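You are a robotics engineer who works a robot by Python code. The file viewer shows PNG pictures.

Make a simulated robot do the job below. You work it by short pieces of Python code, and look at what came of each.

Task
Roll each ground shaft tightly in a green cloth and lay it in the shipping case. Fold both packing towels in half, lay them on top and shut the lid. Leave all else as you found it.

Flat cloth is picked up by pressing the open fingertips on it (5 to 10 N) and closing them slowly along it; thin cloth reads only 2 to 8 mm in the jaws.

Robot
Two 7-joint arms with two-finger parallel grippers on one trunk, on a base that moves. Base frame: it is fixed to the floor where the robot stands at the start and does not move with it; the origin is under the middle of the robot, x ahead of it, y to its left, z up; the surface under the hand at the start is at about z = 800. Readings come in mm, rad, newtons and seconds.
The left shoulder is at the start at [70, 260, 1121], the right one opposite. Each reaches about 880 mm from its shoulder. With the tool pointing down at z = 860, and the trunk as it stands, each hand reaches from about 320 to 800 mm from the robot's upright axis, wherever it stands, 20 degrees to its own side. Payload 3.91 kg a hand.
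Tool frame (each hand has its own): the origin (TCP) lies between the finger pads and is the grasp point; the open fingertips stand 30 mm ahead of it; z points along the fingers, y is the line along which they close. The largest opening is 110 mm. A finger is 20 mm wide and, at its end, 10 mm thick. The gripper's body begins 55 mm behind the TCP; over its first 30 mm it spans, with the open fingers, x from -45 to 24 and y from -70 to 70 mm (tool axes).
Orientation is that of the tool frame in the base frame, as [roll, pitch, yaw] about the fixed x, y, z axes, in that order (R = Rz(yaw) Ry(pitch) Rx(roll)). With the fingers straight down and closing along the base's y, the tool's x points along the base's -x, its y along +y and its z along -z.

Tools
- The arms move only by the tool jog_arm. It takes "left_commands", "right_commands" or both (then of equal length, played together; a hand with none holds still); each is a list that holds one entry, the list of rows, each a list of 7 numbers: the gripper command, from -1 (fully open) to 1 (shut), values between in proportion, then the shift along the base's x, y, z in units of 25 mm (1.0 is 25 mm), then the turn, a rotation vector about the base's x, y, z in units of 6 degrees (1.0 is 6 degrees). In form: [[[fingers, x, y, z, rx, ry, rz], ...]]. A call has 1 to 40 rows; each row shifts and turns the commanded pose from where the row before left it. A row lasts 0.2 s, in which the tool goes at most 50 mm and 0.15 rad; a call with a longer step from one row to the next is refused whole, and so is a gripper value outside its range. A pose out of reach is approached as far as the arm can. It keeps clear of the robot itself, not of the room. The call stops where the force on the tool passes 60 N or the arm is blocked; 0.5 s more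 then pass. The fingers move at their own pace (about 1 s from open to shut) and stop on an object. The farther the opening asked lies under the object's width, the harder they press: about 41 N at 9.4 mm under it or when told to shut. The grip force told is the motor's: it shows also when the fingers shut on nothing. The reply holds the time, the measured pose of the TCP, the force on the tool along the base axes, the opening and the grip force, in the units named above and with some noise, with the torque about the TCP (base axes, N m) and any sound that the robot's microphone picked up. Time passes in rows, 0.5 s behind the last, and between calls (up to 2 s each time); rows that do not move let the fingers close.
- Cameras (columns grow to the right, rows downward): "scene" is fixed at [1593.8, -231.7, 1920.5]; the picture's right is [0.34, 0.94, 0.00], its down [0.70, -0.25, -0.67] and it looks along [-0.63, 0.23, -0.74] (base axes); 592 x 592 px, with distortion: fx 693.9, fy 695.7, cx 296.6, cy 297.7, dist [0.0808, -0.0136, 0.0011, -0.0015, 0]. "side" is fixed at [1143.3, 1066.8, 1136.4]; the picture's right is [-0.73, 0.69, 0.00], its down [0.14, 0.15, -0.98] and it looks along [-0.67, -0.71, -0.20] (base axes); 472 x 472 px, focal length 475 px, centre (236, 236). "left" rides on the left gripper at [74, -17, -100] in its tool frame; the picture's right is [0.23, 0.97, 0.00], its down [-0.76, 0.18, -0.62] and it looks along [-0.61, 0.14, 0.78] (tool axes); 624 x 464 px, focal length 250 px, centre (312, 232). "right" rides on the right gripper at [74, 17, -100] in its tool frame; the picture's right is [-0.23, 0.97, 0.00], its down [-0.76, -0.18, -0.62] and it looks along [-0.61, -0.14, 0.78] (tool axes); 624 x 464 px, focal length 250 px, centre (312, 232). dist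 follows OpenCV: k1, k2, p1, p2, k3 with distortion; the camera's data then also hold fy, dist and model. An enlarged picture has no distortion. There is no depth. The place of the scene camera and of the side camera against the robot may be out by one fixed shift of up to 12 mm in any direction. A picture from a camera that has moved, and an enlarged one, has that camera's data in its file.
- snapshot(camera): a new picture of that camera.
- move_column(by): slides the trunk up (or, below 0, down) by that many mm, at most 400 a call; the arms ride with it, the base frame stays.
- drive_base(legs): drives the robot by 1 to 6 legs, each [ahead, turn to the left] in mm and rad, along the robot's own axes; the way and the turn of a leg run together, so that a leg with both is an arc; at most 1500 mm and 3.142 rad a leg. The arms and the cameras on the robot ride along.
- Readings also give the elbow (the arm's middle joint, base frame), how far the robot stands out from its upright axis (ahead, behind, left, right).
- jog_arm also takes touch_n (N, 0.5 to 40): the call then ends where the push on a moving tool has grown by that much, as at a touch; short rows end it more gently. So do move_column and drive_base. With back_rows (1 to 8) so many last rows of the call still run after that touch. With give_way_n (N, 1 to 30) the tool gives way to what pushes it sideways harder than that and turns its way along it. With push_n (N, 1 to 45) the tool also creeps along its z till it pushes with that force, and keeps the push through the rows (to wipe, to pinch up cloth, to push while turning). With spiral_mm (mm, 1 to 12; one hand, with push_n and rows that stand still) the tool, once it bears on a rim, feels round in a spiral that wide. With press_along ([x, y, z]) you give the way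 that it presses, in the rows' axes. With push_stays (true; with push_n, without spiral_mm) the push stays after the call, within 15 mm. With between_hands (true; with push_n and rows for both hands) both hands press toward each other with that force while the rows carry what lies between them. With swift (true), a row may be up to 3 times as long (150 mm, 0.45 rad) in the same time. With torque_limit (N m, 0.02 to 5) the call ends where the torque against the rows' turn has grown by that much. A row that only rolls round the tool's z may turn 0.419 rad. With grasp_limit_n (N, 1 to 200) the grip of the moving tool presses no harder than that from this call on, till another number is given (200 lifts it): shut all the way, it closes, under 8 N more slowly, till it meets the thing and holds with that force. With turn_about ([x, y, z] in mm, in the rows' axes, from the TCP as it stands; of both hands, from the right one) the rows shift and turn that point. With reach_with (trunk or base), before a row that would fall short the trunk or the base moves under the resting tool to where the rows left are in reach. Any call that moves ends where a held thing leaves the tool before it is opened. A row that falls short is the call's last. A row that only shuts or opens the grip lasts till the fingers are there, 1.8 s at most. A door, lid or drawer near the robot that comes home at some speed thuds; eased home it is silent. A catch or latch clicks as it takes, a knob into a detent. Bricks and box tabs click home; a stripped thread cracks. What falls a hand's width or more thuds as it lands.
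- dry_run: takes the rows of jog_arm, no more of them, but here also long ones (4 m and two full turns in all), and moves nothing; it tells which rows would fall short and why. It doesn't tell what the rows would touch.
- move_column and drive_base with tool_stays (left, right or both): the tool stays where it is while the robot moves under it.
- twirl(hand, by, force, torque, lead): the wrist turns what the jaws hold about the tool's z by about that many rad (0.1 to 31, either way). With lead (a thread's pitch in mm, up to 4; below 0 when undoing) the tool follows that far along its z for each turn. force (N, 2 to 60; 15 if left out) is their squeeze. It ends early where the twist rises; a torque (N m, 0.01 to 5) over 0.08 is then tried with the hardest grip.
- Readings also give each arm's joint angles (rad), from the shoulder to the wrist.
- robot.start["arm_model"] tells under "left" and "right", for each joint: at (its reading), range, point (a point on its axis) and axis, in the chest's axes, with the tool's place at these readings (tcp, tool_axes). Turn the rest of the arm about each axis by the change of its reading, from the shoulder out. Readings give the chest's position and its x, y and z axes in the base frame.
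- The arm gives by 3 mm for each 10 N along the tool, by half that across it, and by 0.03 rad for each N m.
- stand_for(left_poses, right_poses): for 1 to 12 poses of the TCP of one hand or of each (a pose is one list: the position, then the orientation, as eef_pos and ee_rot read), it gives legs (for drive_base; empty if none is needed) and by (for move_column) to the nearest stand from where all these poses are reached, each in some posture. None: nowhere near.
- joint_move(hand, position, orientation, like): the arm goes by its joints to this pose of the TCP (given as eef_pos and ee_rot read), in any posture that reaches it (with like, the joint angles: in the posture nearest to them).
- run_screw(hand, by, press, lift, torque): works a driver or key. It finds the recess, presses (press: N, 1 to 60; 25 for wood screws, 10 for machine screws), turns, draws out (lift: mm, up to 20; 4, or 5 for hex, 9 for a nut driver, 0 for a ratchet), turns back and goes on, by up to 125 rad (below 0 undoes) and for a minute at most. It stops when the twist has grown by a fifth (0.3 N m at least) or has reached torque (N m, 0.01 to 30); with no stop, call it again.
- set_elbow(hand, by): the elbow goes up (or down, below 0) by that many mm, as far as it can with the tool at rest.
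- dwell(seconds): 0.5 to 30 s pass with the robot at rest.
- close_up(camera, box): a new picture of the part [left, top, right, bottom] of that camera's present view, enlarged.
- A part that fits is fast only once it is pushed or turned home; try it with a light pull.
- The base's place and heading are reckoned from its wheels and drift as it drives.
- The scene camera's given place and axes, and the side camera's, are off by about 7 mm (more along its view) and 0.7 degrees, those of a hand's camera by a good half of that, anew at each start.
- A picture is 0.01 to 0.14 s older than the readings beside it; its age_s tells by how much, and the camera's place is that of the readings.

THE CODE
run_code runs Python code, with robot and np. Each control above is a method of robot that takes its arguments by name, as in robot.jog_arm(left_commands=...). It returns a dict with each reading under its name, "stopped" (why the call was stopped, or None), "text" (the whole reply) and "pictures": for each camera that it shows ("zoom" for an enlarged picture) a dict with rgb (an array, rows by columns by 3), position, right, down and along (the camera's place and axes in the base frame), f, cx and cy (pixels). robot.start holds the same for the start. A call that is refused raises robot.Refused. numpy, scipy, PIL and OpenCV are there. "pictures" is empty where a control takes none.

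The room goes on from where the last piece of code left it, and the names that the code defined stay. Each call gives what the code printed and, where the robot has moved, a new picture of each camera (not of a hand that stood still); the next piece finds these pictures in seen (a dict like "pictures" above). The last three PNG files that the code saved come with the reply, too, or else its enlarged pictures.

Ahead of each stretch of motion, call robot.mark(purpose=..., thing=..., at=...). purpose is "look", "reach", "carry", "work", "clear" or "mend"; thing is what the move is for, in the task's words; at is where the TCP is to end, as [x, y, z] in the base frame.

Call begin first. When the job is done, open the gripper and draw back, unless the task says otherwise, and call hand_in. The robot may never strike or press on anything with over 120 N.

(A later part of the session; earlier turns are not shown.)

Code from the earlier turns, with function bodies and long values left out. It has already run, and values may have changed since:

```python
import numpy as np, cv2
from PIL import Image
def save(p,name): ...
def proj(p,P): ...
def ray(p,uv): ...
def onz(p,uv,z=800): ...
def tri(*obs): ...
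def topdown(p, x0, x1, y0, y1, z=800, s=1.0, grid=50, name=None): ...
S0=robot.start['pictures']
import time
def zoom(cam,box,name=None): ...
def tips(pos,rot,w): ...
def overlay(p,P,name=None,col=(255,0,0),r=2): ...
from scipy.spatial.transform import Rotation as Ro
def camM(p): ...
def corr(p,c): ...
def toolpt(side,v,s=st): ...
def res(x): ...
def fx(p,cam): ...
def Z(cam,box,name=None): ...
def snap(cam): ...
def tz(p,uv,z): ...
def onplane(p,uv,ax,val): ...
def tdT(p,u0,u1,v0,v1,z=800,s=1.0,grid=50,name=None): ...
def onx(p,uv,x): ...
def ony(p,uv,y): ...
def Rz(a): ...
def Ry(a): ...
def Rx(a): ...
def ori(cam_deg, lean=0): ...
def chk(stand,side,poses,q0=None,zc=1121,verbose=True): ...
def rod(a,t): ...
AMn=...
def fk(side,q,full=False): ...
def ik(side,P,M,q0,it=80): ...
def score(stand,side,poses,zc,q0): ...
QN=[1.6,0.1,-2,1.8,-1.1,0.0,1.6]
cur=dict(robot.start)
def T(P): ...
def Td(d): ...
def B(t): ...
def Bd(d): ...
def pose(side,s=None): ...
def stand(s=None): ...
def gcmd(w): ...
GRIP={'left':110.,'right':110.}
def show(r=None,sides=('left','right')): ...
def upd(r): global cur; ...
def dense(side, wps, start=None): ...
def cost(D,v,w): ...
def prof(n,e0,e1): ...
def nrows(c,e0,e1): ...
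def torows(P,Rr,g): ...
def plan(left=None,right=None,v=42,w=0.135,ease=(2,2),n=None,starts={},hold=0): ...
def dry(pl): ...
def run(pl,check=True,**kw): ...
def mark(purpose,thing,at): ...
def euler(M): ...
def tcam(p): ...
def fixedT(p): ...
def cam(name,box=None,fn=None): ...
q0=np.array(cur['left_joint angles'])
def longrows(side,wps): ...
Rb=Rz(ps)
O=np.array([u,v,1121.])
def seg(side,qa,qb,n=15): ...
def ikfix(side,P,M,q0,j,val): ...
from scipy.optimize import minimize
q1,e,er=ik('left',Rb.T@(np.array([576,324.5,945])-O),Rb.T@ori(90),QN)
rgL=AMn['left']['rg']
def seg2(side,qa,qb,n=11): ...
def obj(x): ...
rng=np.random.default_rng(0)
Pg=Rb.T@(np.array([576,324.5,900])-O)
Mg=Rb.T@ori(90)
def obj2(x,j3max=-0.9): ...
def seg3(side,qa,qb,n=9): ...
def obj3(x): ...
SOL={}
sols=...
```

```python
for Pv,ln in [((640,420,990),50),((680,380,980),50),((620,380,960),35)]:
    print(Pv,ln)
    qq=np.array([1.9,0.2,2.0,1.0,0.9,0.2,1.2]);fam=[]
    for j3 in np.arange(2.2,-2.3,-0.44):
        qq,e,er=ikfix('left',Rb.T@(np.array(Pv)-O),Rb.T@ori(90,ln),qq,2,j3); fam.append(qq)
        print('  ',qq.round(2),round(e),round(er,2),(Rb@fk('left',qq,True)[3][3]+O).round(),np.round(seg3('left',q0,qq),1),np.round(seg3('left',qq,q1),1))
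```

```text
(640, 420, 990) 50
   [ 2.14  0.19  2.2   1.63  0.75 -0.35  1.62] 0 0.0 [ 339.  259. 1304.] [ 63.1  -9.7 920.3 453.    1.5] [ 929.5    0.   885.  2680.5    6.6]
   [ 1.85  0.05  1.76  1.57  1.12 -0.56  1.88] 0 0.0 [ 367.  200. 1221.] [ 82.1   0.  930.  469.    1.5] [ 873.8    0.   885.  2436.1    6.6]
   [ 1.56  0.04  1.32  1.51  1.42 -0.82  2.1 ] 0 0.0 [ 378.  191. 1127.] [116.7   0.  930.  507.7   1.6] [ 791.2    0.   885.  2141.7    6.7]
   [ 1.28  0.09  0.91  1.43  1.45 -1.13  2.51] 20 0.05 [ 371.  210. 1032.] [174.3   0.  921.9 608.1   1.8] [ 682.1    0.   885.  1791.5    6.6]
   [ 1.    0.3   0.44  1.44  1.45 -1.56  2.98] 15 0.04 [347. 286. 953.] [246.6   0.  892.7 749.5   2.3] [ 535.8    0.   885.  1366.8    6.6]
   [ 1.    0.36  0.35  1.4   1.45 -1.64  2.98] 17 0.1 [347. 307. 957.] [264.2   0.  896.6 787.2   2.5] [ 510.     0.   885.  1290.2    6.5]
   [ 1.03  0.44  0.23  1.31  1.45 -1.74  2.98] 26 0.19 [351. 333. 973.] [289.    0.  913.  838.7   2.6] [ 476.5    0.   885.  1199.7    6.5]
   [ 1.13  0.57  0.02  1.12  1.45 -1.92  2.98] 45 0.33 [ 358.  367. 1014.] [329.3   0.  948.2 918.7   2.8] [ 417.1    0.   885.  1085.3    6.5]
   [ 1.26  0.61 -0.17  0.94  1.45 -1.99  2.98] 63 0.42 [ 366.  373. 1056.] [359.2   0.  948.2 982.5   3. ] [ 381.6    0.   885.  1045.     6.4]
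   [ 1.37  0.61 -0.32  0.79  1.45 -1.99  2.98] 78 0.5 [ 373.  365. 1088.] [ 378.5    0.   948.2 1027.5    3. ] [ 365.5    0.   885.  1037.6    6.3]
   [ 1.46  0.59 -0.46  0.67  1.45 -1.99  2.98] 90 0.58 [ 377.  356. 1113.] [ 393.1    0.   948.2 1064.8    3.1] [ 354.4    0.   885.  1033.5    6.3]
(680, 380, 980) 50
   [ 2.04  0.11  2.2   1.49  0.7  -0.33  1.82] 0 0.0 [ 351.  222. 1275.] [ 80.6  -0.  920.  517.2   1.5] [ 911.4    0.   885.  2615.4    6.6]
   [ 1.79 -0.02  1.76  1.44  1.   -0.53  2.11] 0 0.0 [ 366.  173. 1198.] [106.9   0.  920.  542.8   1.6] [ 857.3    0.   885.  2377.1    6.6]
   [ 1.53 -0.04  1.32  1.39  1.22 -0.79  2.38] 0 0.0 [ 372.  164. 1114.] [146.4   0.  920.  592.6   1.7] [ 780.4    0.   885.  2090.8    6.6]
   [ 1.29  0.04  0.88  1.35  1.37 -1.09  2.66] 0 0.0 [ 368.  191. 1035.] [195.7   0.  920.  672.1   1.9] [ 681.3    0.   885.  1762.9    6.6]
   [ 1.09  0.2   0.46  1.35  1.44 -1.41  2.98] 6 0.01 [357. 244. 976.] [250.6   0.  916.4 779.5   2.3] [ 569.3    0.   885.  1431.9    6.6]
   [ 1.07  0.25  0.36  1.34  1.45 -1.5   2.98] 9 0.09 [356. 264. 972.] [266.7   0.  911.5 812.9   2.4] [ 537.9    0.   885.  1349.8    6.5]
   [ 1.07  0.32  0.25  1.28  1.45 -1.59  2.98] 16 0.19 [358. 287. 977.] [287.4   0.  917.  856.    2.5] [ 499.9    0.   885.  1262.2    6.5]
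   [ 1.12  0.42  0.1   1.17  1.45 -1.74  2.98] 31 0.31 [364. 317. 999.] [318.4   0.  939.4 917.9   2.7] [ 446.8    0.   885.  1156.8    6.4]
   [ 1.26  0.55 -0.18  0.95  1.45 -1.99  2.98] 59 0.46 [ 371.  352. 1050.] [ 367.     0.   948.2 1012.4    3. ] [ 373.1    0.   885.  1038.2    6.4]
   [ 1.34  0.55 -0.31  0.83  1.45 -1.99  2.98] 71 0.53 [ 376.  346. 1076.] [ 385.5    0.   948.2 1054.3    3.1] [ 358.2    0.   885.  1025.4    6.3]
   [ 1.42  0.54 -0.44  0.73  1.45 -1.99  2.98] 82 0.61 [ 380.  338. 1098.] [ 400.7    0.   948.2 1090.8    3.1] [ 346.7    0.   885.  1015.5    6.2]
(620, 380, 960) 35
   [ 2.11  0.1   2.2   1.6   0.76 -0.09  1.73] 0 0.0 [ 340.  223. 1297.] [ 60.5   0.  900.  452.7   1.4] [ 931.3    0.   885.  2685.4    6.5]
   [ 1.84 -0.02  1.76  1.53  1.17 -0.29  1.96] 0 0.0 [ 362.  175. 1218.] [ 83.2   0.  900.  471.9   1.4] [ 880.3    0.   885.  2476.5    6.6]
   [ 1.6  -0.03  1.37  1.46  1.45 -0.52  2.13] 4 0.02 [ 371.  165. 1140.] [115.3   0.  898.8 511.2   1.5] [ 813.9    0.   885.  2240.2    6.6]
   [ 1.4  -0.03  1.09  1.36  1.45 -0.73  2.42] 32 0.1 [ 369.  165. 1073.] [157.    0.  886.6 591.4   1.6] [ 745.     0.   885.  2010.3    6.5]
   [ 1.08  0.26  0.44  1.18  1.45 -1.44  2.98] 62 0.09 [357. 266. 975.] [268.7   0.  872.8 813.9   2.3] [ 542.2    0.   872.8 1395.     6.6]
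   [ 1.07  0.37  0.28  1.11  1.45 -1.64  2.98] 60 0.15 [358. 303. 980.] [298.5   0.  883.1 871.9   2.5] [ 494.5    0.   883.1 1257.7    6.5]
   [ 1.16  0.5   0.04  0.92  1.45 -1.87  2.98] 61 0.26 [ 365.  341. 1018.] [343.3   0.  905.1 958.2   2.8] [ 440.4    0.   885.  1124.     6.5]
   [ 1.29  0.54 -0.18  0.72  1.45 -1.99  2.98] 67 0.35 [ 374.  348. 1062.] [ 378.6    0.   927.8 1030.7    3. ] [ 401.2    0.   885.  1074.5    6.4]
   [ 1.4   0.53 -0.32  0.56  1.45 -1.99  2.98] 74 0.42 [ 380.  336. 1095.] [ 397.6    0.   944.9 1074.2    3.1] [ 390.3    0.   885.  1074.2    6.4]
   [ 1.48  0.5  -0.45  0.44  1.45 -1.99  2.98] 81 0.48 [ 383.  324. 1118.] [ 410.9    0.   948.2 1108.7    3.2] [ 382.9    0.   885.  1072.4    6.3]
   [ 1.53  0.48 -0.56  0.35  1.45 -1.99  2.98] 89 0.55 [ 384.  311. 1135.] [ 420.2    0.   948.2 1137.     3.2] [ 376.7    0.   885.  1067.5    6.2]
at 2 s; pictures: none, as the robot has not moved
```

```python
def seg4(side,qa,qb,n=9):
    Ps=[];Ms=[];lo=1e9
    for s in np.linspace(0,1,n):
        p,m,ax,pt=fk(side,qa+(qb-qa)*s,True);Ps.append(p);Ms.append(m);lo=min(lo,pt[3:,2].min()-55,p[2]-45,(p-m[:,2]*80)[2]-90)
    Ps=np.array(Ps);Pa,Pb=Ps[0],Ps[-1];Zs=np.array(Ms)[:,:,2]
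    t=np.clip((Ps-Pa)@(Pb-Pa)/max((Pb-Pa)@(Pb-Pa),1e-9),0,1)
    an=sum(np.arccos(np.clip((np.trace(a@b.T)-1)/2,-1,1-1e-9)) for a,b in zip(Ms[:-1],Ms[1:]))
    return np.linalg.norm(Ps-Pa-t[:,None]*(Pb-Pa),axis=1).max(),Ps[:,2].min()-min(Pa[2],Pb[2]),lo+1121,np.linalg.norm(np.diff(Ps,axis=0),axis=1).sum(),an,np.linalg.norm(np.diff(Zs,axis=0),axis=1).sum()
def obj4(x):
    qs=[q0]+list(x.reshape(-1,7))+[q1];c=0
    for a,b in zip(qs[:-1],qs[1:]):
        dev,zm,lo,Ln,an,zl=seg4('left',a,b)
        c+=Ln+30*an+200*zl+20*np.linalg.norm(b-a)+0.3*max(0,dev-165)**2+0.3*max(0,-30-zm)**2+0.3*max(0,890-lo)**2
    return c
for nv in (1,2):
  sols=[]
  for k in range(4):
    seeds={1:[[1.4,0.5,0,0.4,0,-0.5,0.5]],2:[[1.5,0.5,1.4,0.4,0.7,-0.3,0],[1.5,0.5,-1.4,0.4,-0.7,-0.3,1]]}[nv]
    x0=np.concatenate(seeds)+rng.normal(0,0.2*(k>0),7*nv)
    lo_=np.tile(rgL[:,0]+.15,nv);hi_=np.tile(rgL[:,1]-.15,nv)
    s=minimize(obj4,np.clip(x0,lo_,hi_),method='L-BFGS-B',bounds=list(zip(lo_,hi_)),options=dict(maxiter=150))
    sols.append((s.fun,s.x))
  sols.sort(key=lambda a:a[0]);SOL[nv]=sols
  for f,x_ in sols[:3]:
    print('nv',nv,round(f));qa=q0
    for xq in list(x_.reshape(-1,7))+[q1]:
        p,m=fk('left',xq); print('   ',xq.round(2),(Rb@p+O).round(),(Rb@m[:,2]).round(2),(Rb@m[:,0]).round(2),np.round(seg4('left',qa,xq),1));qa=xq
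```

```text
nv 1 2874
    [ 0.13  1.35  2.33  0.21 -1.32 -1.41  0.94] [391. 834. 977.] [ 0.84 -0.16 -0.52] [-0.33 -0.91 -0.26] [163.9 -10.6 902.8 649.7   4.7   3.3]
    [ 2.06  0.7  -2.37  1.16 -1.28  0.52  0.71] [576. 324. 945.] [ 0. -0. -1.] [-0.  1. -0.] [168.2 -11.1 888.8 852.8   3.    1.4]
nv 1 2874
    [ 0.13  1.35  2.33  0.21 -1.32 -1.41  0.95] [391. 834. 977.] [ 0.84 -0.16 -0.52] [-0.33 -0.91 -0.26] [163.9 -10.6 902.8 649.7   4.7   3.3]
    [ 2.06  0.7  -2.37  1.16 -1.28  0.52  0.71] [576. 324. 945.] [ 0. -0. -1.] [-0.  1. -0.] [168.2 -11.1 888.8 852.8   3.    1.4]
nv 1 3115
    [ 0.09  1.25  1.47  0.69 -1.32  1.86  0.98] [ 216.  764. 1260.] [-0.4  -0.29  0.87] [ 0.44 -0.89 -0.1 ] [166.4   0.  935.8 537.2   3.4   2.8]
    [ 2.06  0.7  -2.37  1.16 -1.28  0.52  0.71] [576. 324. 945.] [ 0. -0. -1.] [-0.  1. -0.] [ 167.1   -8.5  891.5 1009.5    3.4    3.1]
nv 2 2236
    [ 0.42  0.94  1.18  1.35  1.32 -1.57  0.88] [308. 871. 957.] [ 0.43  0.56 -0.71] [ 0.87 -0.04  0.49] [ 25.6   0.  889.7 322.    2.9   1.4]
    [ 1.22  0.86 -0.61  0.87 -1.32 -1.38  1.06] [663. 522. 935.] [ 0.36  0.64 -0.68] [-0.93  0.32 -0.18] [117.6   0.  889.7 589.1   3.6   0.2]
    [ 2.06  0.7  -2.37  1.16 -1.28  0.52  0.71] [576. 324. 945.] [ 0. -0. -1.] [-0.  1. -0.] [109.5  -0.1 889.6 345.1   1.6   1.2]
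nv 2 2444
    [ 1.4   0.78  2.19  0.18  0.07 -0.25  1.  ] [770. 680. 974.] [ 0.92  0.35 -0.15] [0.16 0.01 0.99] [148.  -30.1 889.3 645.6   2.7   1.8]
    [ 1.43  0.62 -1.92  0.18 -0.08 -0.25  1.61] [846. 493. 986.] [ 0.92  0.37 -0.16] [-0.28  0.32 -0.9 ] [ 82.9   0.  896.6 289.7   3.5   0.1]
    [ 2.06  0.7  -2.37  1.16 -1.28  0.52  0.71] [576. 324. 945.] [ 0. -0. -1.] [-0.  1. -0.] [101.3 -13.7 886.3 397.5   2.    1.5]
nv 2 2445
    [ 1.4   0.76  2.2   0.18  0.07 -0.24  0.82] [775. 670. 974.] [ 0.93  0.35 -0.15] [ 0.21 -0.15  0.97] [149.3 -30.3 889.1 650.2   2.8   1.8]
    [ 1.43  0.62 -1.91  0.18 -0.07 -0.24  1.26] [847. 492. 986.] [ 0.92  0.37 -0.15] [-0.36  0.6  -0.72] [ 83.1   0.  896.5 283.8   3.7   0.1]
    [ 2.06  0.7  -2.37  1.16 -1.28  0.52  0.71] [576. 324. 945.] [ 0. -0. -1.] [-0.  1. -0.] [102.3 -13.6 886.4 398.8   1.8   1.5]
at 2 s; pictures: none, as the robot has not moved
```

```python
def jmove(side,qt):
    u,v,ps=stand();Rb=Rz(ps);O=np.array([u,v,cur['chest position'][2]])
    p,m=fk(side,qt); m=Ro.from_matrix(m).as_matrix()
    r=upd(robot.joint_move(hand=side,position=[float(x) for x in B(Rb@p+O)],orientation=euler(Rb@m),like=[float(x) for x in qt])); show(r,[side]); return r
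vias=list(SOL[2][0][1].reshape(-1,7))+[q1]
mark('reach','ground shaft',(576,324.5,945))
for qt in vias:
    try: r=jmove('left',qt)
    except robot.Refused as e: print('refused',e); break
    if np.abs(np.array(r['left_joint angles'])-qt).max()>0.5 or r['stopped']: print('other posture'); break
```

```text
t 6.2 stopped: None stand [-142.2   45.8  -18.6] chest z 1121.7
  left [307.7 871.5 956.8] x [ 0.87 -0.05  0.49] z [ 0.43  0.56 -0.71] w 109.9 gf 0.0 F [ 0.1 -0.3  0.3] Mo [0.   0.03 0.05] q [ 0.39  0.93  1.19  1.37  1.28 -1.59  0.94]
t 9.9 stopped: None stand [-142.2   45.8  -18.6] chest z 1121.6
  left [662.5 521.4 935.4] x [-0.93  0.32 -0.18] z [ 0.36  0.64 -0.68] w 109.9 gf 0.0 F [ 0.6 -0.4  0.2] Mo [0.01 0.07 0.07] q [ 1.2   0.85 -0.56  0.88 -1.33 -1.42  1.05]
t 13.3 stopped: None stand [-142.2   45.8  -18.6] chest z 1121.7
  left [576.3 324.1 945.4] x [0. 1. 0.] z [ 0.  0. -1.] w 109.9 gf 0.1 F [ 0.6 -0.2 -0.2] Mo [0.03 0.07 0.  ] q [ 2.06  0.7  -2.36  1.18 -1.29  0.51  0.72]
at 13 s; pictures: scene, left, side
```

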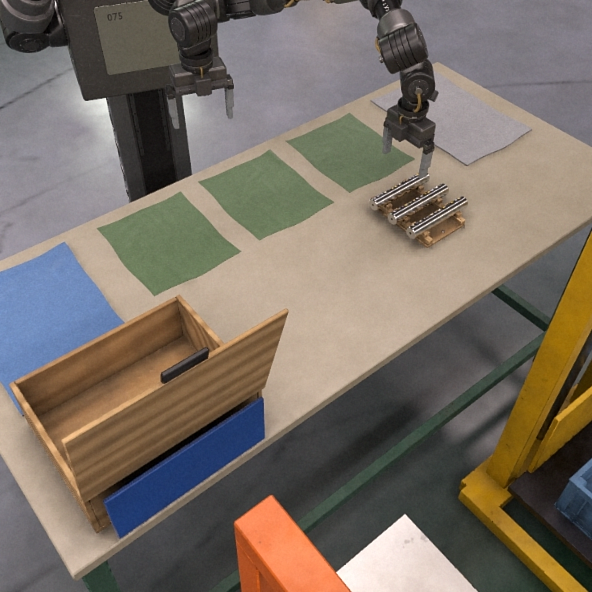

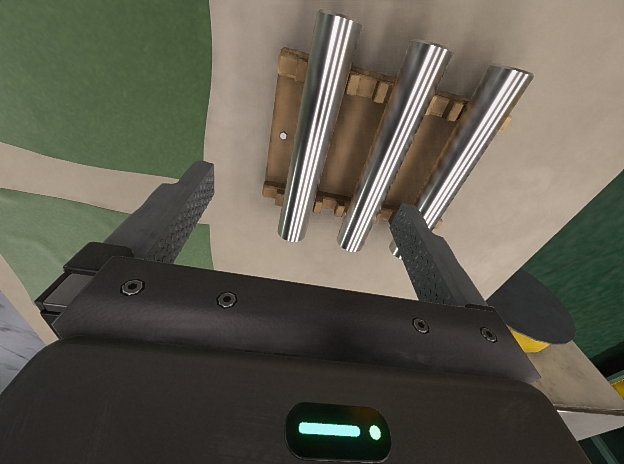

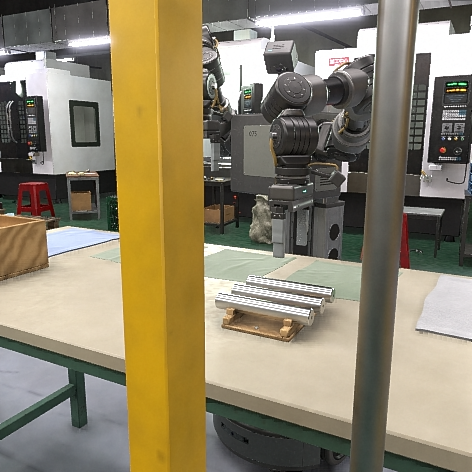

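```python
p=cam('left',[240,0,580,255])
def cyl(u,v0,v1,z,r):
    a=np.linspace(0,2*np.pi,24)
    return np.vstack([np.stack([u+r*np.cos(a),np.full(24,v),z+r*np.sin(a)],1) for v in(v0,v1)])
overlay(p,np.vstack([cyl(u,234,415,838,15) for u in(576.3,640.8,702.7)]),'a.png',r=1)
topdown(p,500,760,200,450,z=838,s=3,grid=10,name='b.png')
```

```text
at 13 s; pictures: a.png, b.png
```

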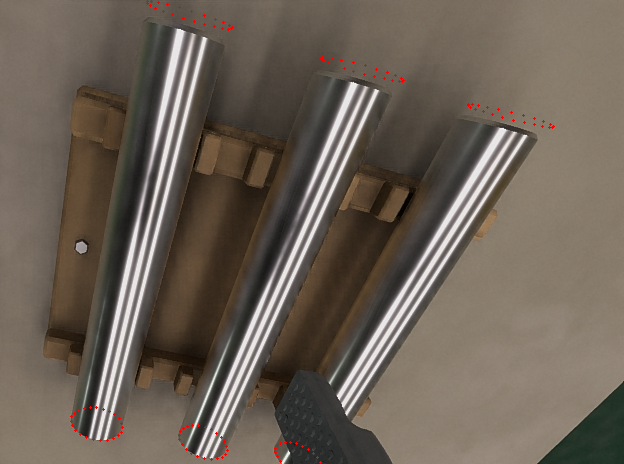

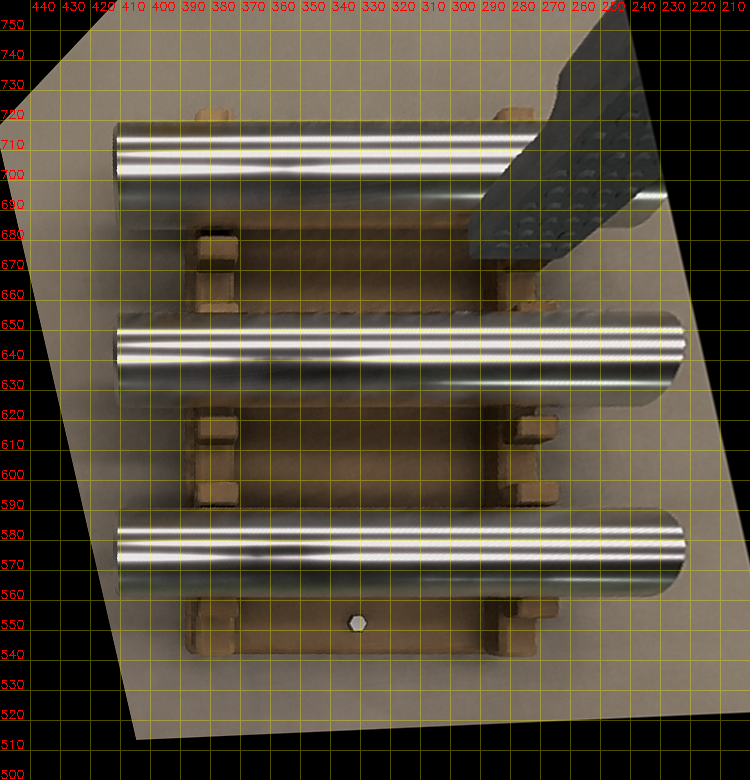

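```python
def setg(pl,side,w,frm=0):
    for row in pl[side+'_commands'][0][frm:]: row[0]=gcmd(w)
    return pl
def cat(*pls):
    keys=set(k for p in pls for k in p); out={k:[[]] for k in keys}
    for p in pls:
        n=len(list(p.values())[0][0])
        for k in keys:
            if k in p: out[k][0]+=[list(r) for r in p[k][0]]
            else:
                g=out[k][0][-1][0] if out[k][0] else gcmd(GRIP[k.split('_')[0]]); out[k][0]+=[[g]+[0]*6 for _ in range(n)]
    return out
def still(side,w,n): return {side+'_commands':[[[gcmd(w)]+[0]*6 for _ in range(n)]]}
a=setg(plan(left=[((576,322.5,858),ori(90))],n=9,ease=(4,3)),'left',52)
a=cat(a,still('left',0,4))
b=plan(right=[((280,-220,990),ori(75))],n=13)
mark('reach','ground shaft',(576,322.5,858))
r=run({**a,**b})
```

```text
dry: 13 rows; every row is in reach
t 16.4 stopped: None stand [-142.2   45.8  -18.6] chest z 1121.2
  left [576.6 323.  858. ] x [-0.01  1.   -0.  ] z [-0. -0. -1.] w 29.3 gf 40.9 F [3.9 0.5 1.5] Mo [0.04 0.01 0.02] q [ 1.87  0.74 -2.26  1.18 -1.19  0.39  0.76]
  right [ 280.4 -220.2  989.2] x [0.26 0.97 0.  ] z [ 0.  0. -1.] w 109.9 gf 0.1 F [ 0.1  0.2 -0.1] Mo [-0.02  0.01  0.  ] q [ 2.29  0.21 -2.19  1.92 -0.92  0.51 -1.55]
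  extra {"left joints allow a turn about the tool's z of": [3.84, -2.269], "right joints allow a turn about the tool's z of": [4.538, -1.571]}
at 16 s; pictures: scene, right, left, side
```

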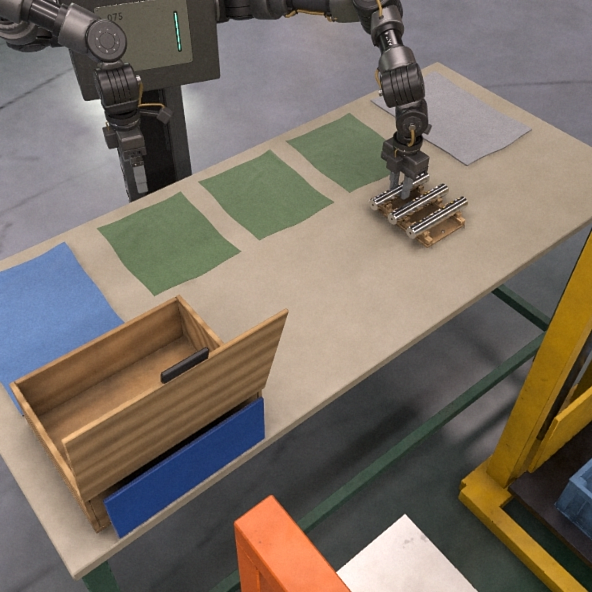

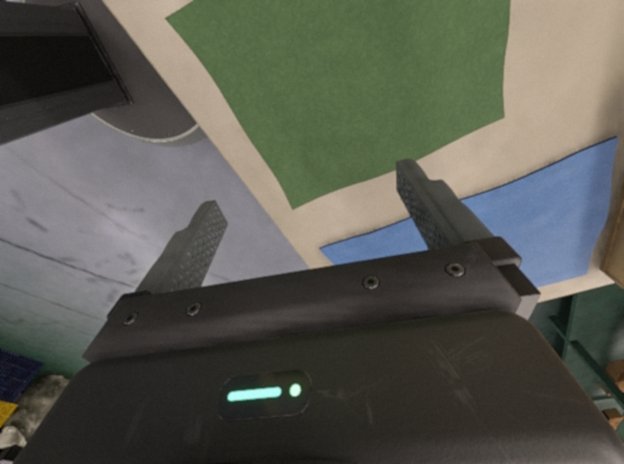

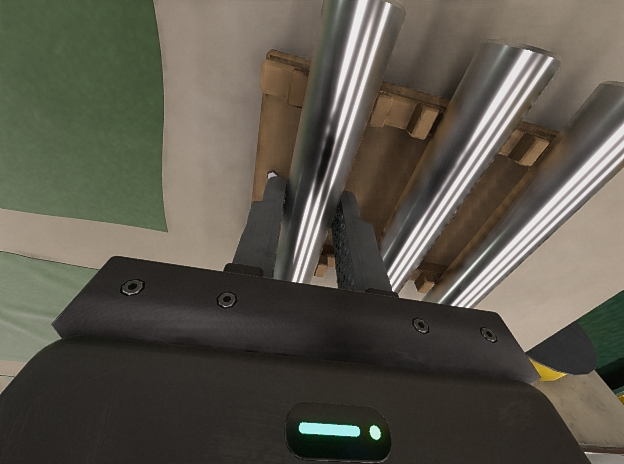

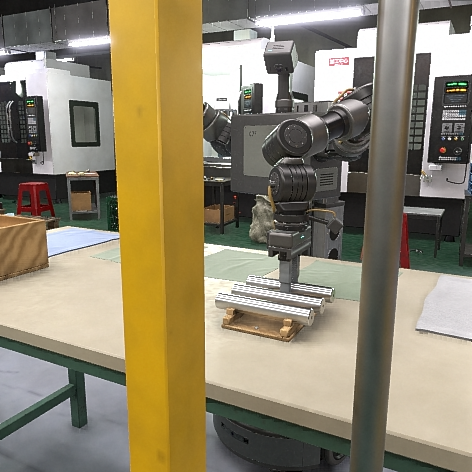

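```python
GRIP['left']=0
vc=-197
pl=plan(left=[((576.5,323,905),None,None,25),((335,vc,895),ori(90),None,35),((335,vc,846),None)],right=[((255,-310,950),ori(-10),70,60),((235,-340,900),ori(-90),34)],ease=(3,3))
mark('carry','ground shaft',(335,vc,836))
t0=time.time()
r=run(pl); print(time.time()-t0)
r=run(plan(left=[((335,vc,831),ori(90))],n=6,ease=(0,0)),touch_n=7)
```

```text
dry: 25 rows; every row is in reach
t 22.5 stopped: None stand [-142.2   45.8  -18.6] chest z 1120.7
  left [ 333.  -197.9  846.7] x [0. 1. 0.] z [ 0. -0. -1.] w 29.3 gf 40.8 F [  0.3   0.2 -10.2] Mo [-0.03  0.04  0.  ] q [ 1.77 -0.29 -1.99  1.17 -1.2   0.36  1.8 ]
  right [ 235.  -339.7  900.6] x [-0. -1. -0.] z [ 0.01  0.   -1.  ] w 34.1 gf 0.1 F [ 0.   0.  -0.1] Mo [0.   0.   0.01] q [ 2.05  0.57 -2.15  2.04 -1.11  0.22  1.08]
  extra {"left joints allow a turn about the tool's z of": [2.269, -1.222], "right joints allow a turn about the tool's z of": [1.92, -4.014]}
9.740068912506104
dry: 6 rows; every row is in reach
t 24.3 stopped: stopped in row 6 (left hand): the force on the tool changed by as much as was asked; the commanded pose now lies on the row's line, as far along as the tool got stand [-142.2   45.8  -18.6] chest z 1120.7
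  left [ 334.4 -196.7  836.2] x [0. 1. 0.] z [ 0. -0. -1.] w 29.3 gf 40.8 F [ 0.4 -0.6 -7.7] Mo [0.02 0.03 0.01] q [ 1.75 -0.28 -2.    1.16 -1.19  0.34  1.8 ]
  extra {"left joints allow a turn about the tool's z of": [2.269, -1.222], 'stopped in row 6 (left hand)': "the force on the tool changed by as much as was asked; the commanded pose now lies on the row's line, as far along as the tool got"}
at 24 s; pictures: scene, right, left, side
```

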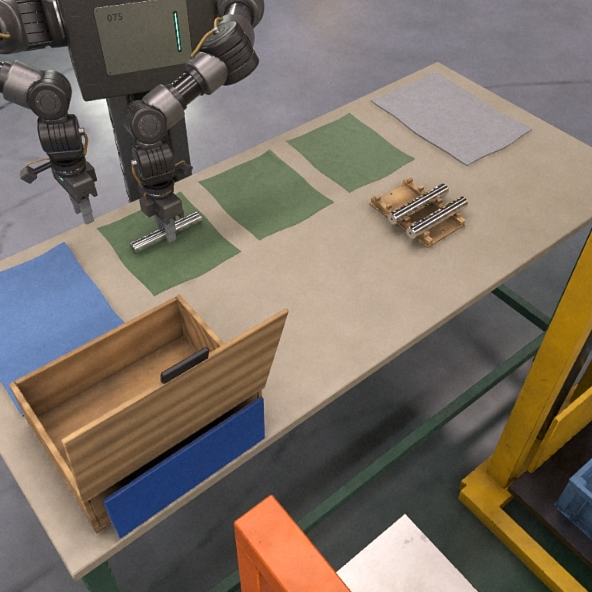

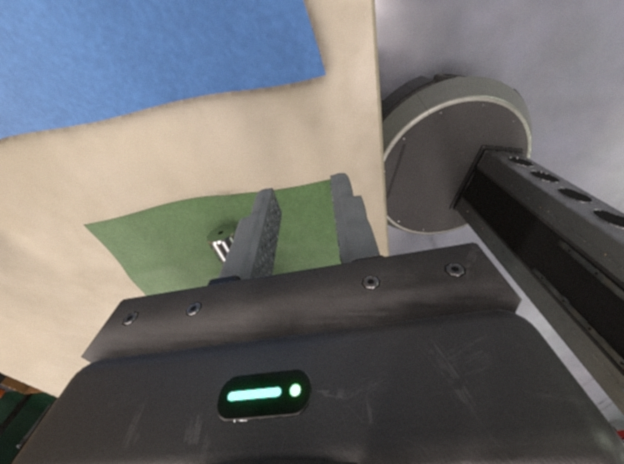

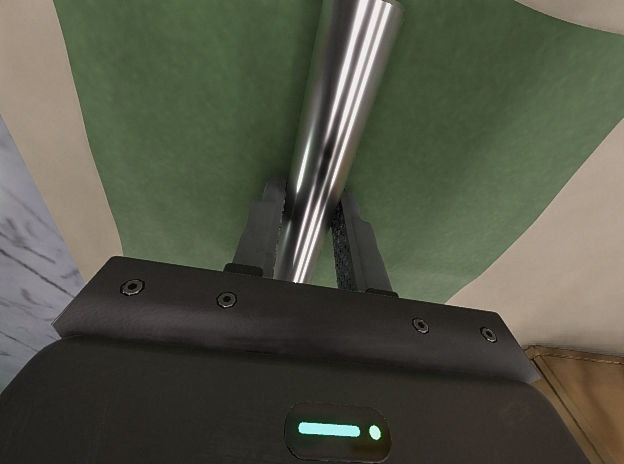

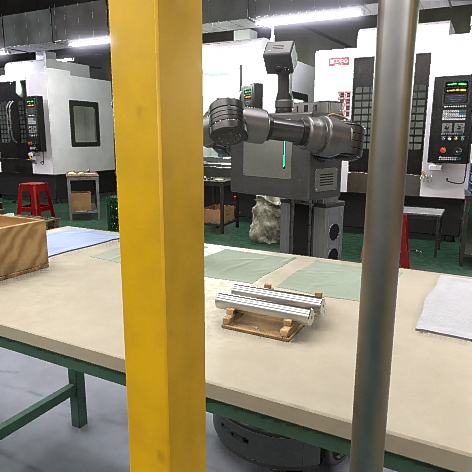

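```python
mark('clear','ground shaft',(334.4,vc,872))
r=run(cat(still('left',33,2),still('left',39,3)),check=False)
mark('reach','green cloth',(239,vc+68,836))
a=plan(left=[((334.4,vc,880),None,39,14),((240,vc+68,876),None,34,25),((240,vc+68,836),ori(90),34)],ease=(3,3),v=30)
n=len(a['left_commands'][0])
for row in a['left_commands'][0]: row[0]=gcmd(39)
setg(a,'left',34,5)
b=plan(right=[((237,vc-68,880),None,34,30),((238,vc-68,836),ori(-90),34)],n=n-3,ease=(3,3))
b=cat(still('right',34,3),b)
r=run({**a,**b})
pL=cam('left');pR=cam('right')
ia=topdown(pL,160,420,vc-150,vc+150,z=801,s=2,grid=10);ib=topdown(pR,160,420,vc-150,vc+150,z=801,s=2,grid=10)
Image.fromarray(np.hstack([ia,ib])).save('a.png')
```

```text
t 26.1 stopped: None stand [-142.2   45.8  -18.6] chest z 1120.7
  left [ 333.9 -196.8  836. ] x [0. 1. 0.] z [ 0. -0. -1.] w 39.4 gf 0.2 F [ 0.2 -0.2  0.2] Mo [0.02 0.03 0.01] q [ 1.75 -0.29 -2.    1.16 -1.19  0.34  1.8 ]
  extra {'left_mean force': [0.12, -0.08, -0.75], 'right_mean force': [0.06, 0.0, 0.01], "left joints allow a turn about the tool's z of": [2.269, -1.396]}
dry: 9 rows; every row is in reach
t 28.7 stopped: None stand [-142.2   45.8  -18.6] chest z 1120.0
  left [ 240.4 -129.4  835.4] x [0. 1. 0.] z [ 0.  0. -1.] w 34.3 gf 0.1 F [ 0.4 -0.4  0.5] Mo [0.05 0.07 0.02] q [ 1.78 -0.15 -1.91  1.75 -1.17  0.14  2.22]
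  right [ 237.9 -265.   836.2] x [-0. -1.  0.] z [ 0. -0. -1.] w 34.1 gf 0.0 F [0.1 0.1 0. ] Mo [-0.    0.02  0.01] q [ 1.88  0.39 -2.13  2.05 -1.06  0.06  1.27]
  extra {"left joints allow a turn about the tool's z of": [4.189, -0.873], "right joints allow a turn about the tool's z of": [1.745, -4.363]}
at 29 s; pictures: scene, right, left, side, a.png
```

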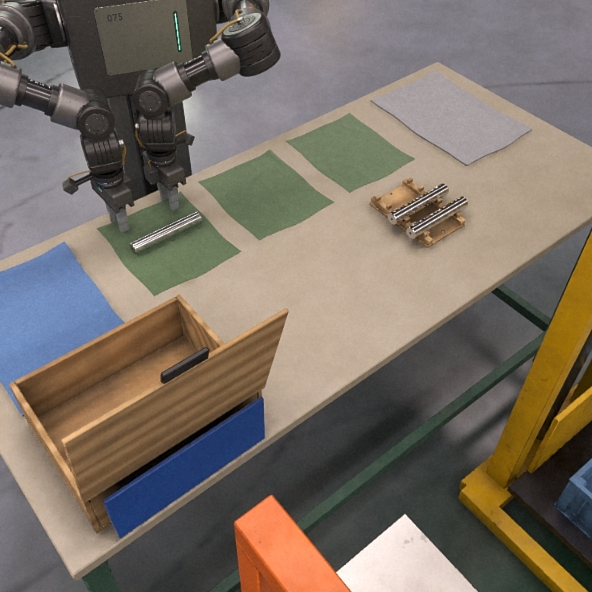

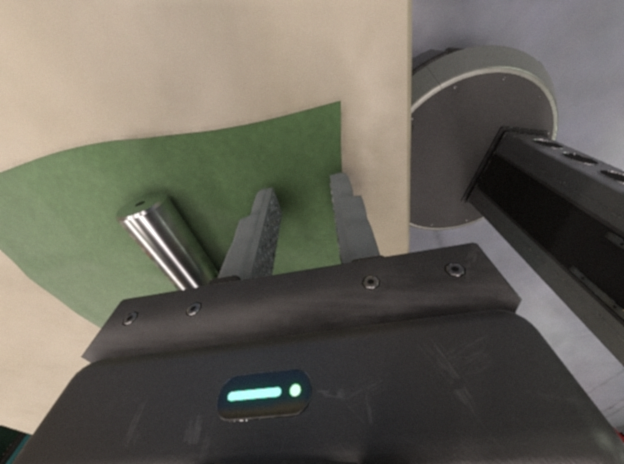

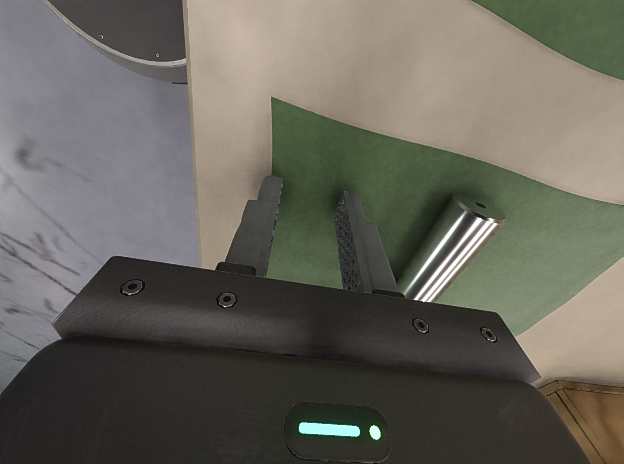

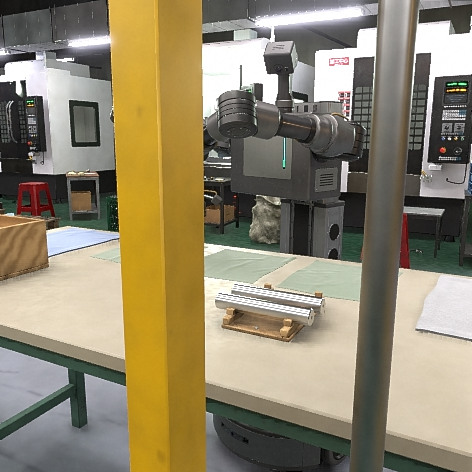

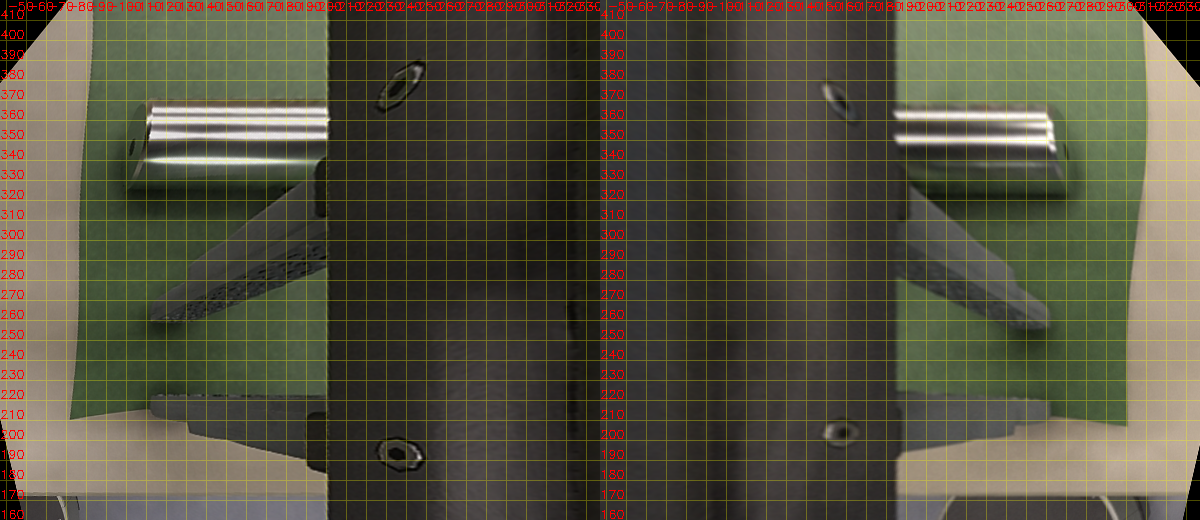

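```python
def rowT(w,d=(0,0,0),rv=(0,0,0)): return [gcmd(w)]+[float(x) for x in Bd(d)/25]+[float(x) for x in Bd(rv)/6.]
def pinchrows(w0,steps,sweep=0.5,dirn=(1,0,0),pre=4,down=0):
    rows=[rowT(w0,(0,0,-down/2 if i<2 else 0)) for i in range(pre)];w=w0
    for x in steps:
        rows.append(rowT(x,np.array(dirn)*(w-max(x,3))*sweep));w=max(x,3)
    return rows+[rowT(0)]*2
rows=pinchrows(34,[30,26,22,18,14,9,0],down=3)
mark('work','green cloth',(255,vc+68,830))
r=run({'left_commands':[rows],'right_commands':[rows]},check=False,push_n=7)
zl_=cam('left',[220,110,420,260]);zr_=cam('right',[200,110,400,260])
Image.fromarray(np.hstack([zl_['rgb'],zr_['rgb']])).save('a.png')
```

```text
t 31.6 stopped: None stand [-142.2   45.8  -18.6] chest z 1120.0
  left [ 254.5 -129.8  832.2] x [0. 1. 0.] z [ 0. -0. -1.] w 1.9 gf 41.0 F [-2.  -0.8  7.1] Mo [-0.05  0.06  0.  ] q [ 1.77 -0.14 -1.92  1.71 -1.17  0.15  2.16]
  right [ 253.1 -264.4  831. ] x [ 0. -1.  0.] z [-0. -0. -1.] w 1.9 gf 15.5 F [-1.6  0.1  7.2] Mo [0.02 0.08 0.01] q [ 1.86  0.36 -2.13  1.97 -1.06  0.09  1.23]
  extra {'left_mean force': [-1.33, -1.44, 6.85], 'right_mean force': [-1.67, -0.44, 7.09], "left joints allow a turn about the tool's z of": [4.189, -0.873], "right joints allow a turn about the tool's z of": [1.745, -4.189]}
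at 32 s; pictures: scene, right, left, side, a.png
```

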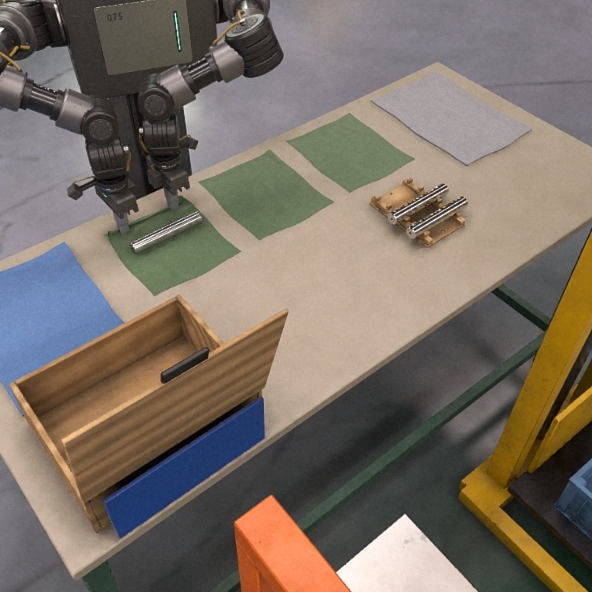

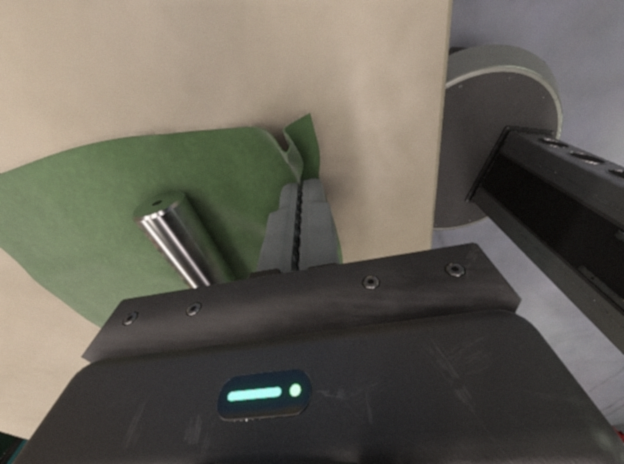

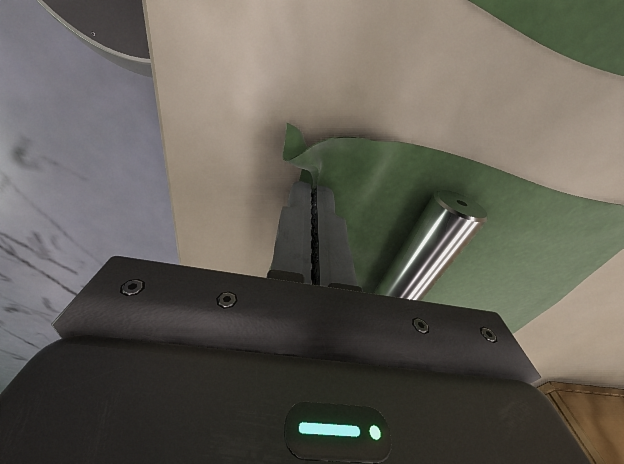

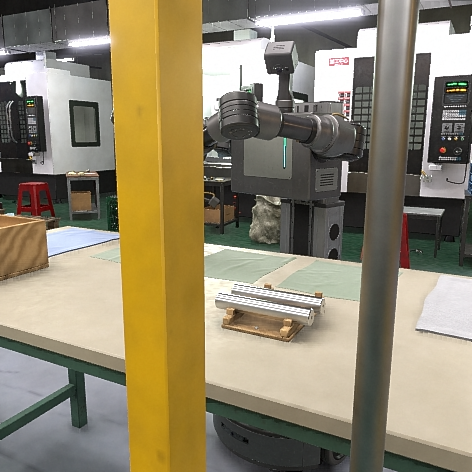

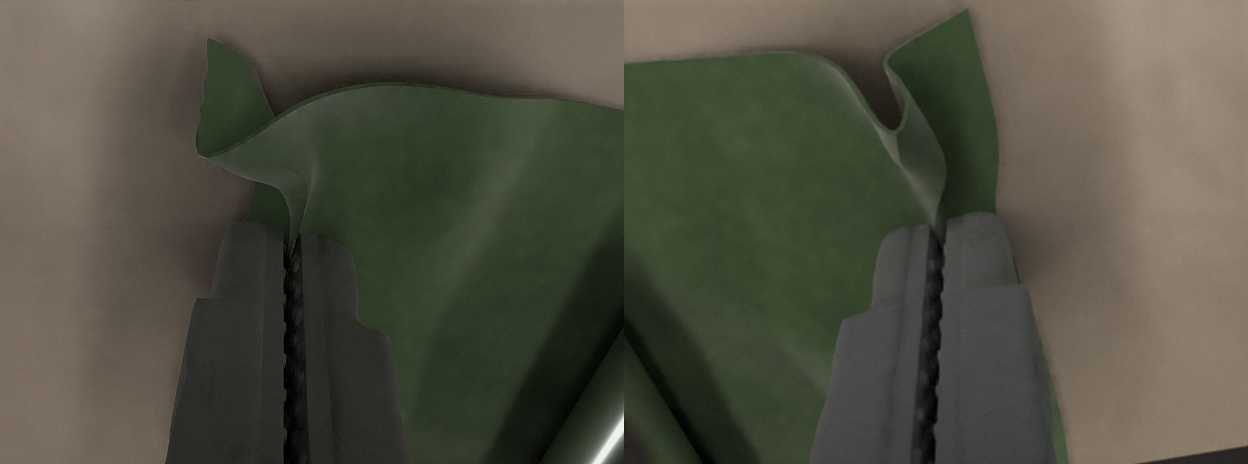

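```python
def flap(us,vc,dv=68,end=(29,10)):
    pts=[(-76,-2),(-66,18),(-45,39),(-15,49),(14,39),(27,21),end]
    def wp(v,M): return [((us+a,v,816.5+b+30),M,0,12) for a,b in pts]
    return plan(left=wp(vc+dv,ori(90)),right=wp(vc-dv,ori(-90)),v=14,ease=(2,2))
mark('work','green cloth',(363,vc+68,856))
r=run(flap(334.4,vc,67.4))
def look3(box=None,name='a.png'):
    zl_=cam('left',[180,80,500,320]);zr_=cam('right',[130,80,450,320])
    ims=[zl_['rgb'],zr_['rgb']]
    Image.fromarray(np.hstack(ims)).save(name)
    return zl_,zr_
def scbox(P,half=45,c='scene'):
    p=fixedT(fx(S0[c],c)); u,v=proj(p,P)[0]; W_=S0[c]['rgb'].shape[1]
    u=min(max(u,half),W_-half);v=min(max(v,half),W_-half)
    return [int(u-half),int(v-half),int(u+half),int(v+half)]
look3(); zs=cam('scene',scbox((370,vc,820),65),'b.png')
```

```text
dry: 14 rows; every row is in reach
t 34.7 stopped: None stand [-142.2   45.8  -18.6] chest z 1120.9
  left [ 365.1 -129.2  854. ] x [-0.01  1.   -0.  ] z [ 0. -0. -1.] w 1.9 gf 41.2 F [-0.3 -1.5  0.4] Mo [-0.05 -0.    0.  ] q [ 1.81 -0.09 -2.01  1.4  -1.16  0.31  1.83]
  right [ 365.  -265.3  854.1] x [ 0. -1. -0.] z [ 0.01  0.   -1.  ] w 1.9 gf 14.8 F [-0.   1.5  0. ] Mo [0.04 0.01 0.02] q [ 1.86  0.2  -2.14  1.49 -1.07  0.32  0.97]
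  extra {"left joints allow a turn about the tool's z of": [5.061, -1.222], "right joints allow a turn about the tool's z of": [2.094, -4.189]}
at 35 s; pictures: scene, right, left, side, a.png, b.png
```

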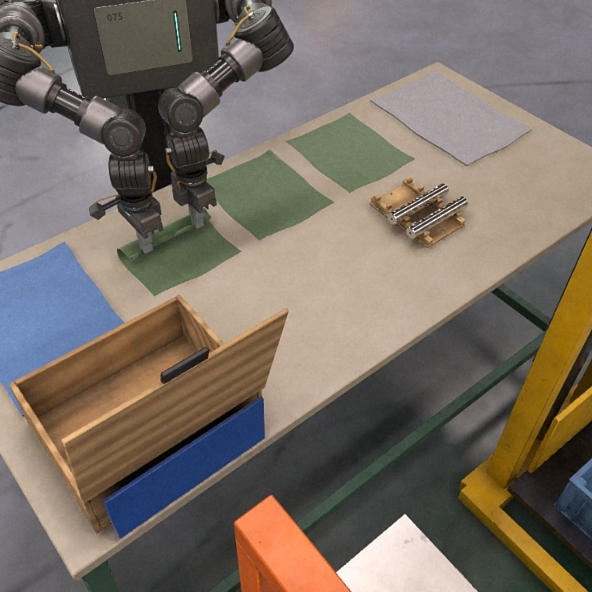

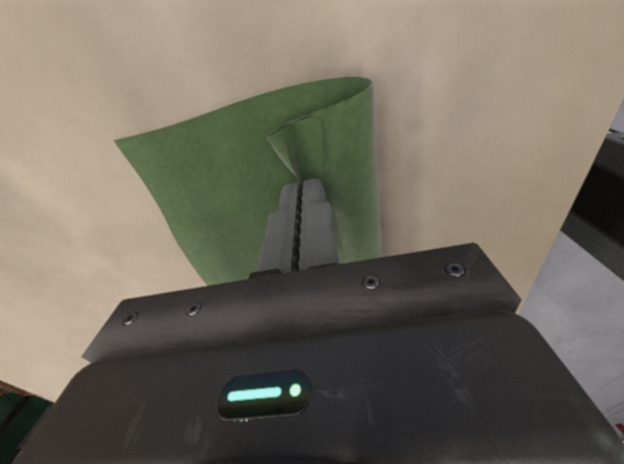

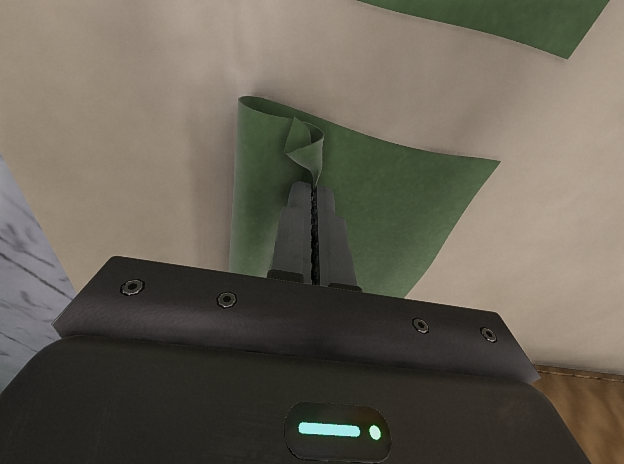

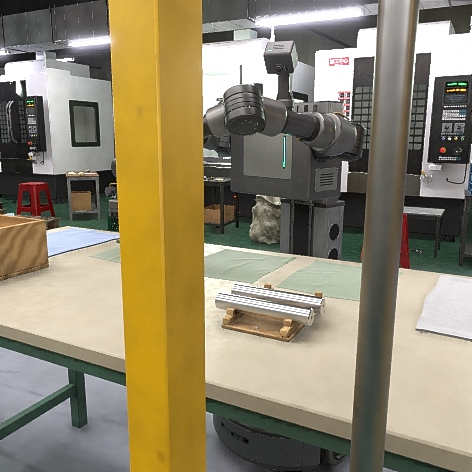

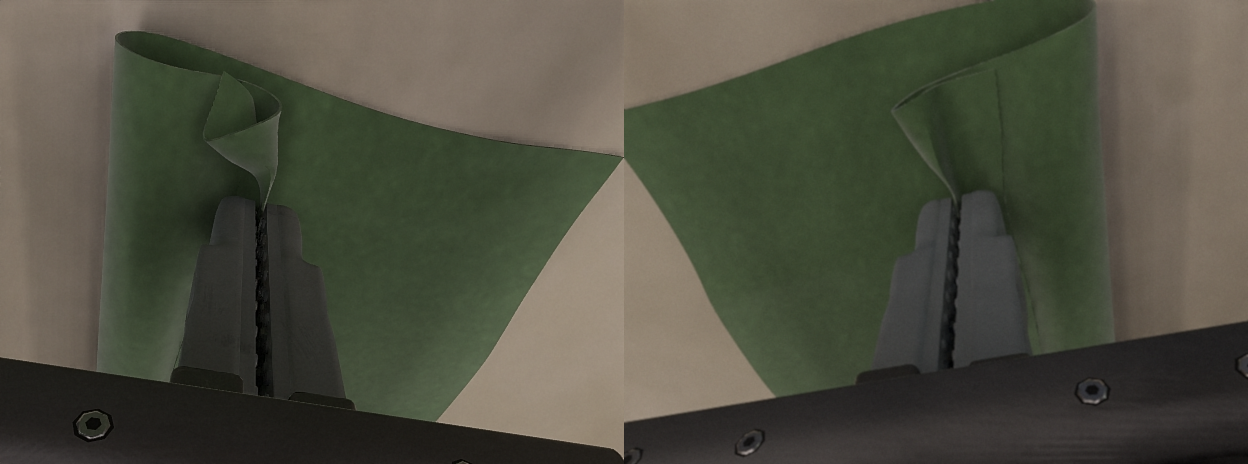

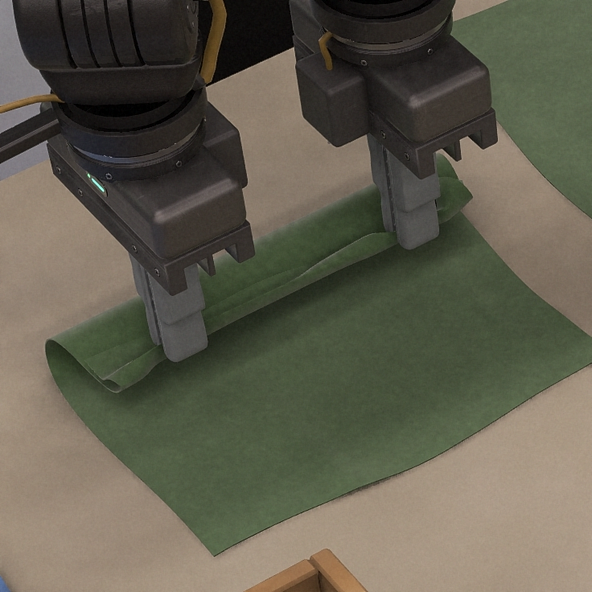

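```python
pL=tcam(fx(seen['left'],'left'));pR=tcam(fx(seen['right'],'right'))
def tangent_u(p,uv,zc=816.5,r=16.5,side=1):
    # centre u of a cylinder along v at height zc whose silhouette passes uv; side=+1: the centre lies at +u of the ray
    o=p['position'];d=ray(p,uv);d2=np.array([d[0],d[2]]);d2/=np.linalg.norm(d2)
    return o[0]+(zc-o[2])*d2[0]/d2[1]+side*r/abs(d2[1])
print(tangent_u(pL,(231,240)),tangent_u(pR,(380,220)))
def palm(uc,vc,zt,al,R=17.5,zc=817.5,up=0):
    a=np.radians(al);zh=np.array([np.cos(a),0,-np.sin(a)]);xh=np.array([np.sin(a),0,np.cos(a)])
    return np.array([uc,vc,zc+up])+(R+10)*xh-zt*zh, ori(0,90-al)
P1,M1=palm(335,vc,25,14,up=14); print(P1)
rel=[rowT(12,(4,0,0)),rowT(22,(5,0,1)),rowT(22,(2,0,2))]
mark('clear','green cloth',(376,vc+68,890))
r=run({'left_commands':[rel],'right_commands':[rel]},check=False)
a=[((376,vc+68,890),None,22,20),((380,-10,900),ori(90),60)]
b=[((376,vc-68,895),None,22,20),((340,vc-45,915),ori(-45,35),80,40),(P1,M1,110)]
pl=plan(left=a,right=b,ease=(2,3))
dry(pl); look3(); zs=cam('scene',scbox((370,vc,820),65),'b.png')
```

```text
335.87072429513813 334.79452846592267
[ 317.39545897 -197.          864.23117986]
t 35.6 stopped: None stand [-142.2   45.8  -18.6] chest z 1120.8
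  left [ 376.4 -128.8  856.8] x [-0.01  1.    0.  ] z [ 0.  0. -1.] w 21.8 gf 0.2 F [ 0.1 -0.1 -0.1] Mo [ 0.01 -0.01  0.  ] q [ 1.81 -0.09 -2.02  1.36 -1.16  0.33  1.79]
  right [ 375.3 -265.5  856.8] x [ 0. -1. -0.] z [ 0.01  0.   -1.  ] w 21.8 gf 0.1 F [ 0.1  0.1 -0.1] Mo [0.01 0.02 0.  ] q [ 1.86  0.17 -2.15  1.43 -1.08  0.35  0.94]
  extra {"left joints allow a turn about the tool's z of": [5.061, -1.222], "right joints allow a turn about the tool's z of": [2.094, -4.189]}
dry: 19 rows; right hand would fall short: row 16, 17, 18 (row 16: joint 3, 5 at its end (1 is at the shoulder); short by 10.0 mm and 0.14 rad; another posture of the arm reaches the last pose; with reach_with the robot looks for a place from which the rows are in reach)
at 36 s; pictures: scene, right, left, side, a.png, b.png
```

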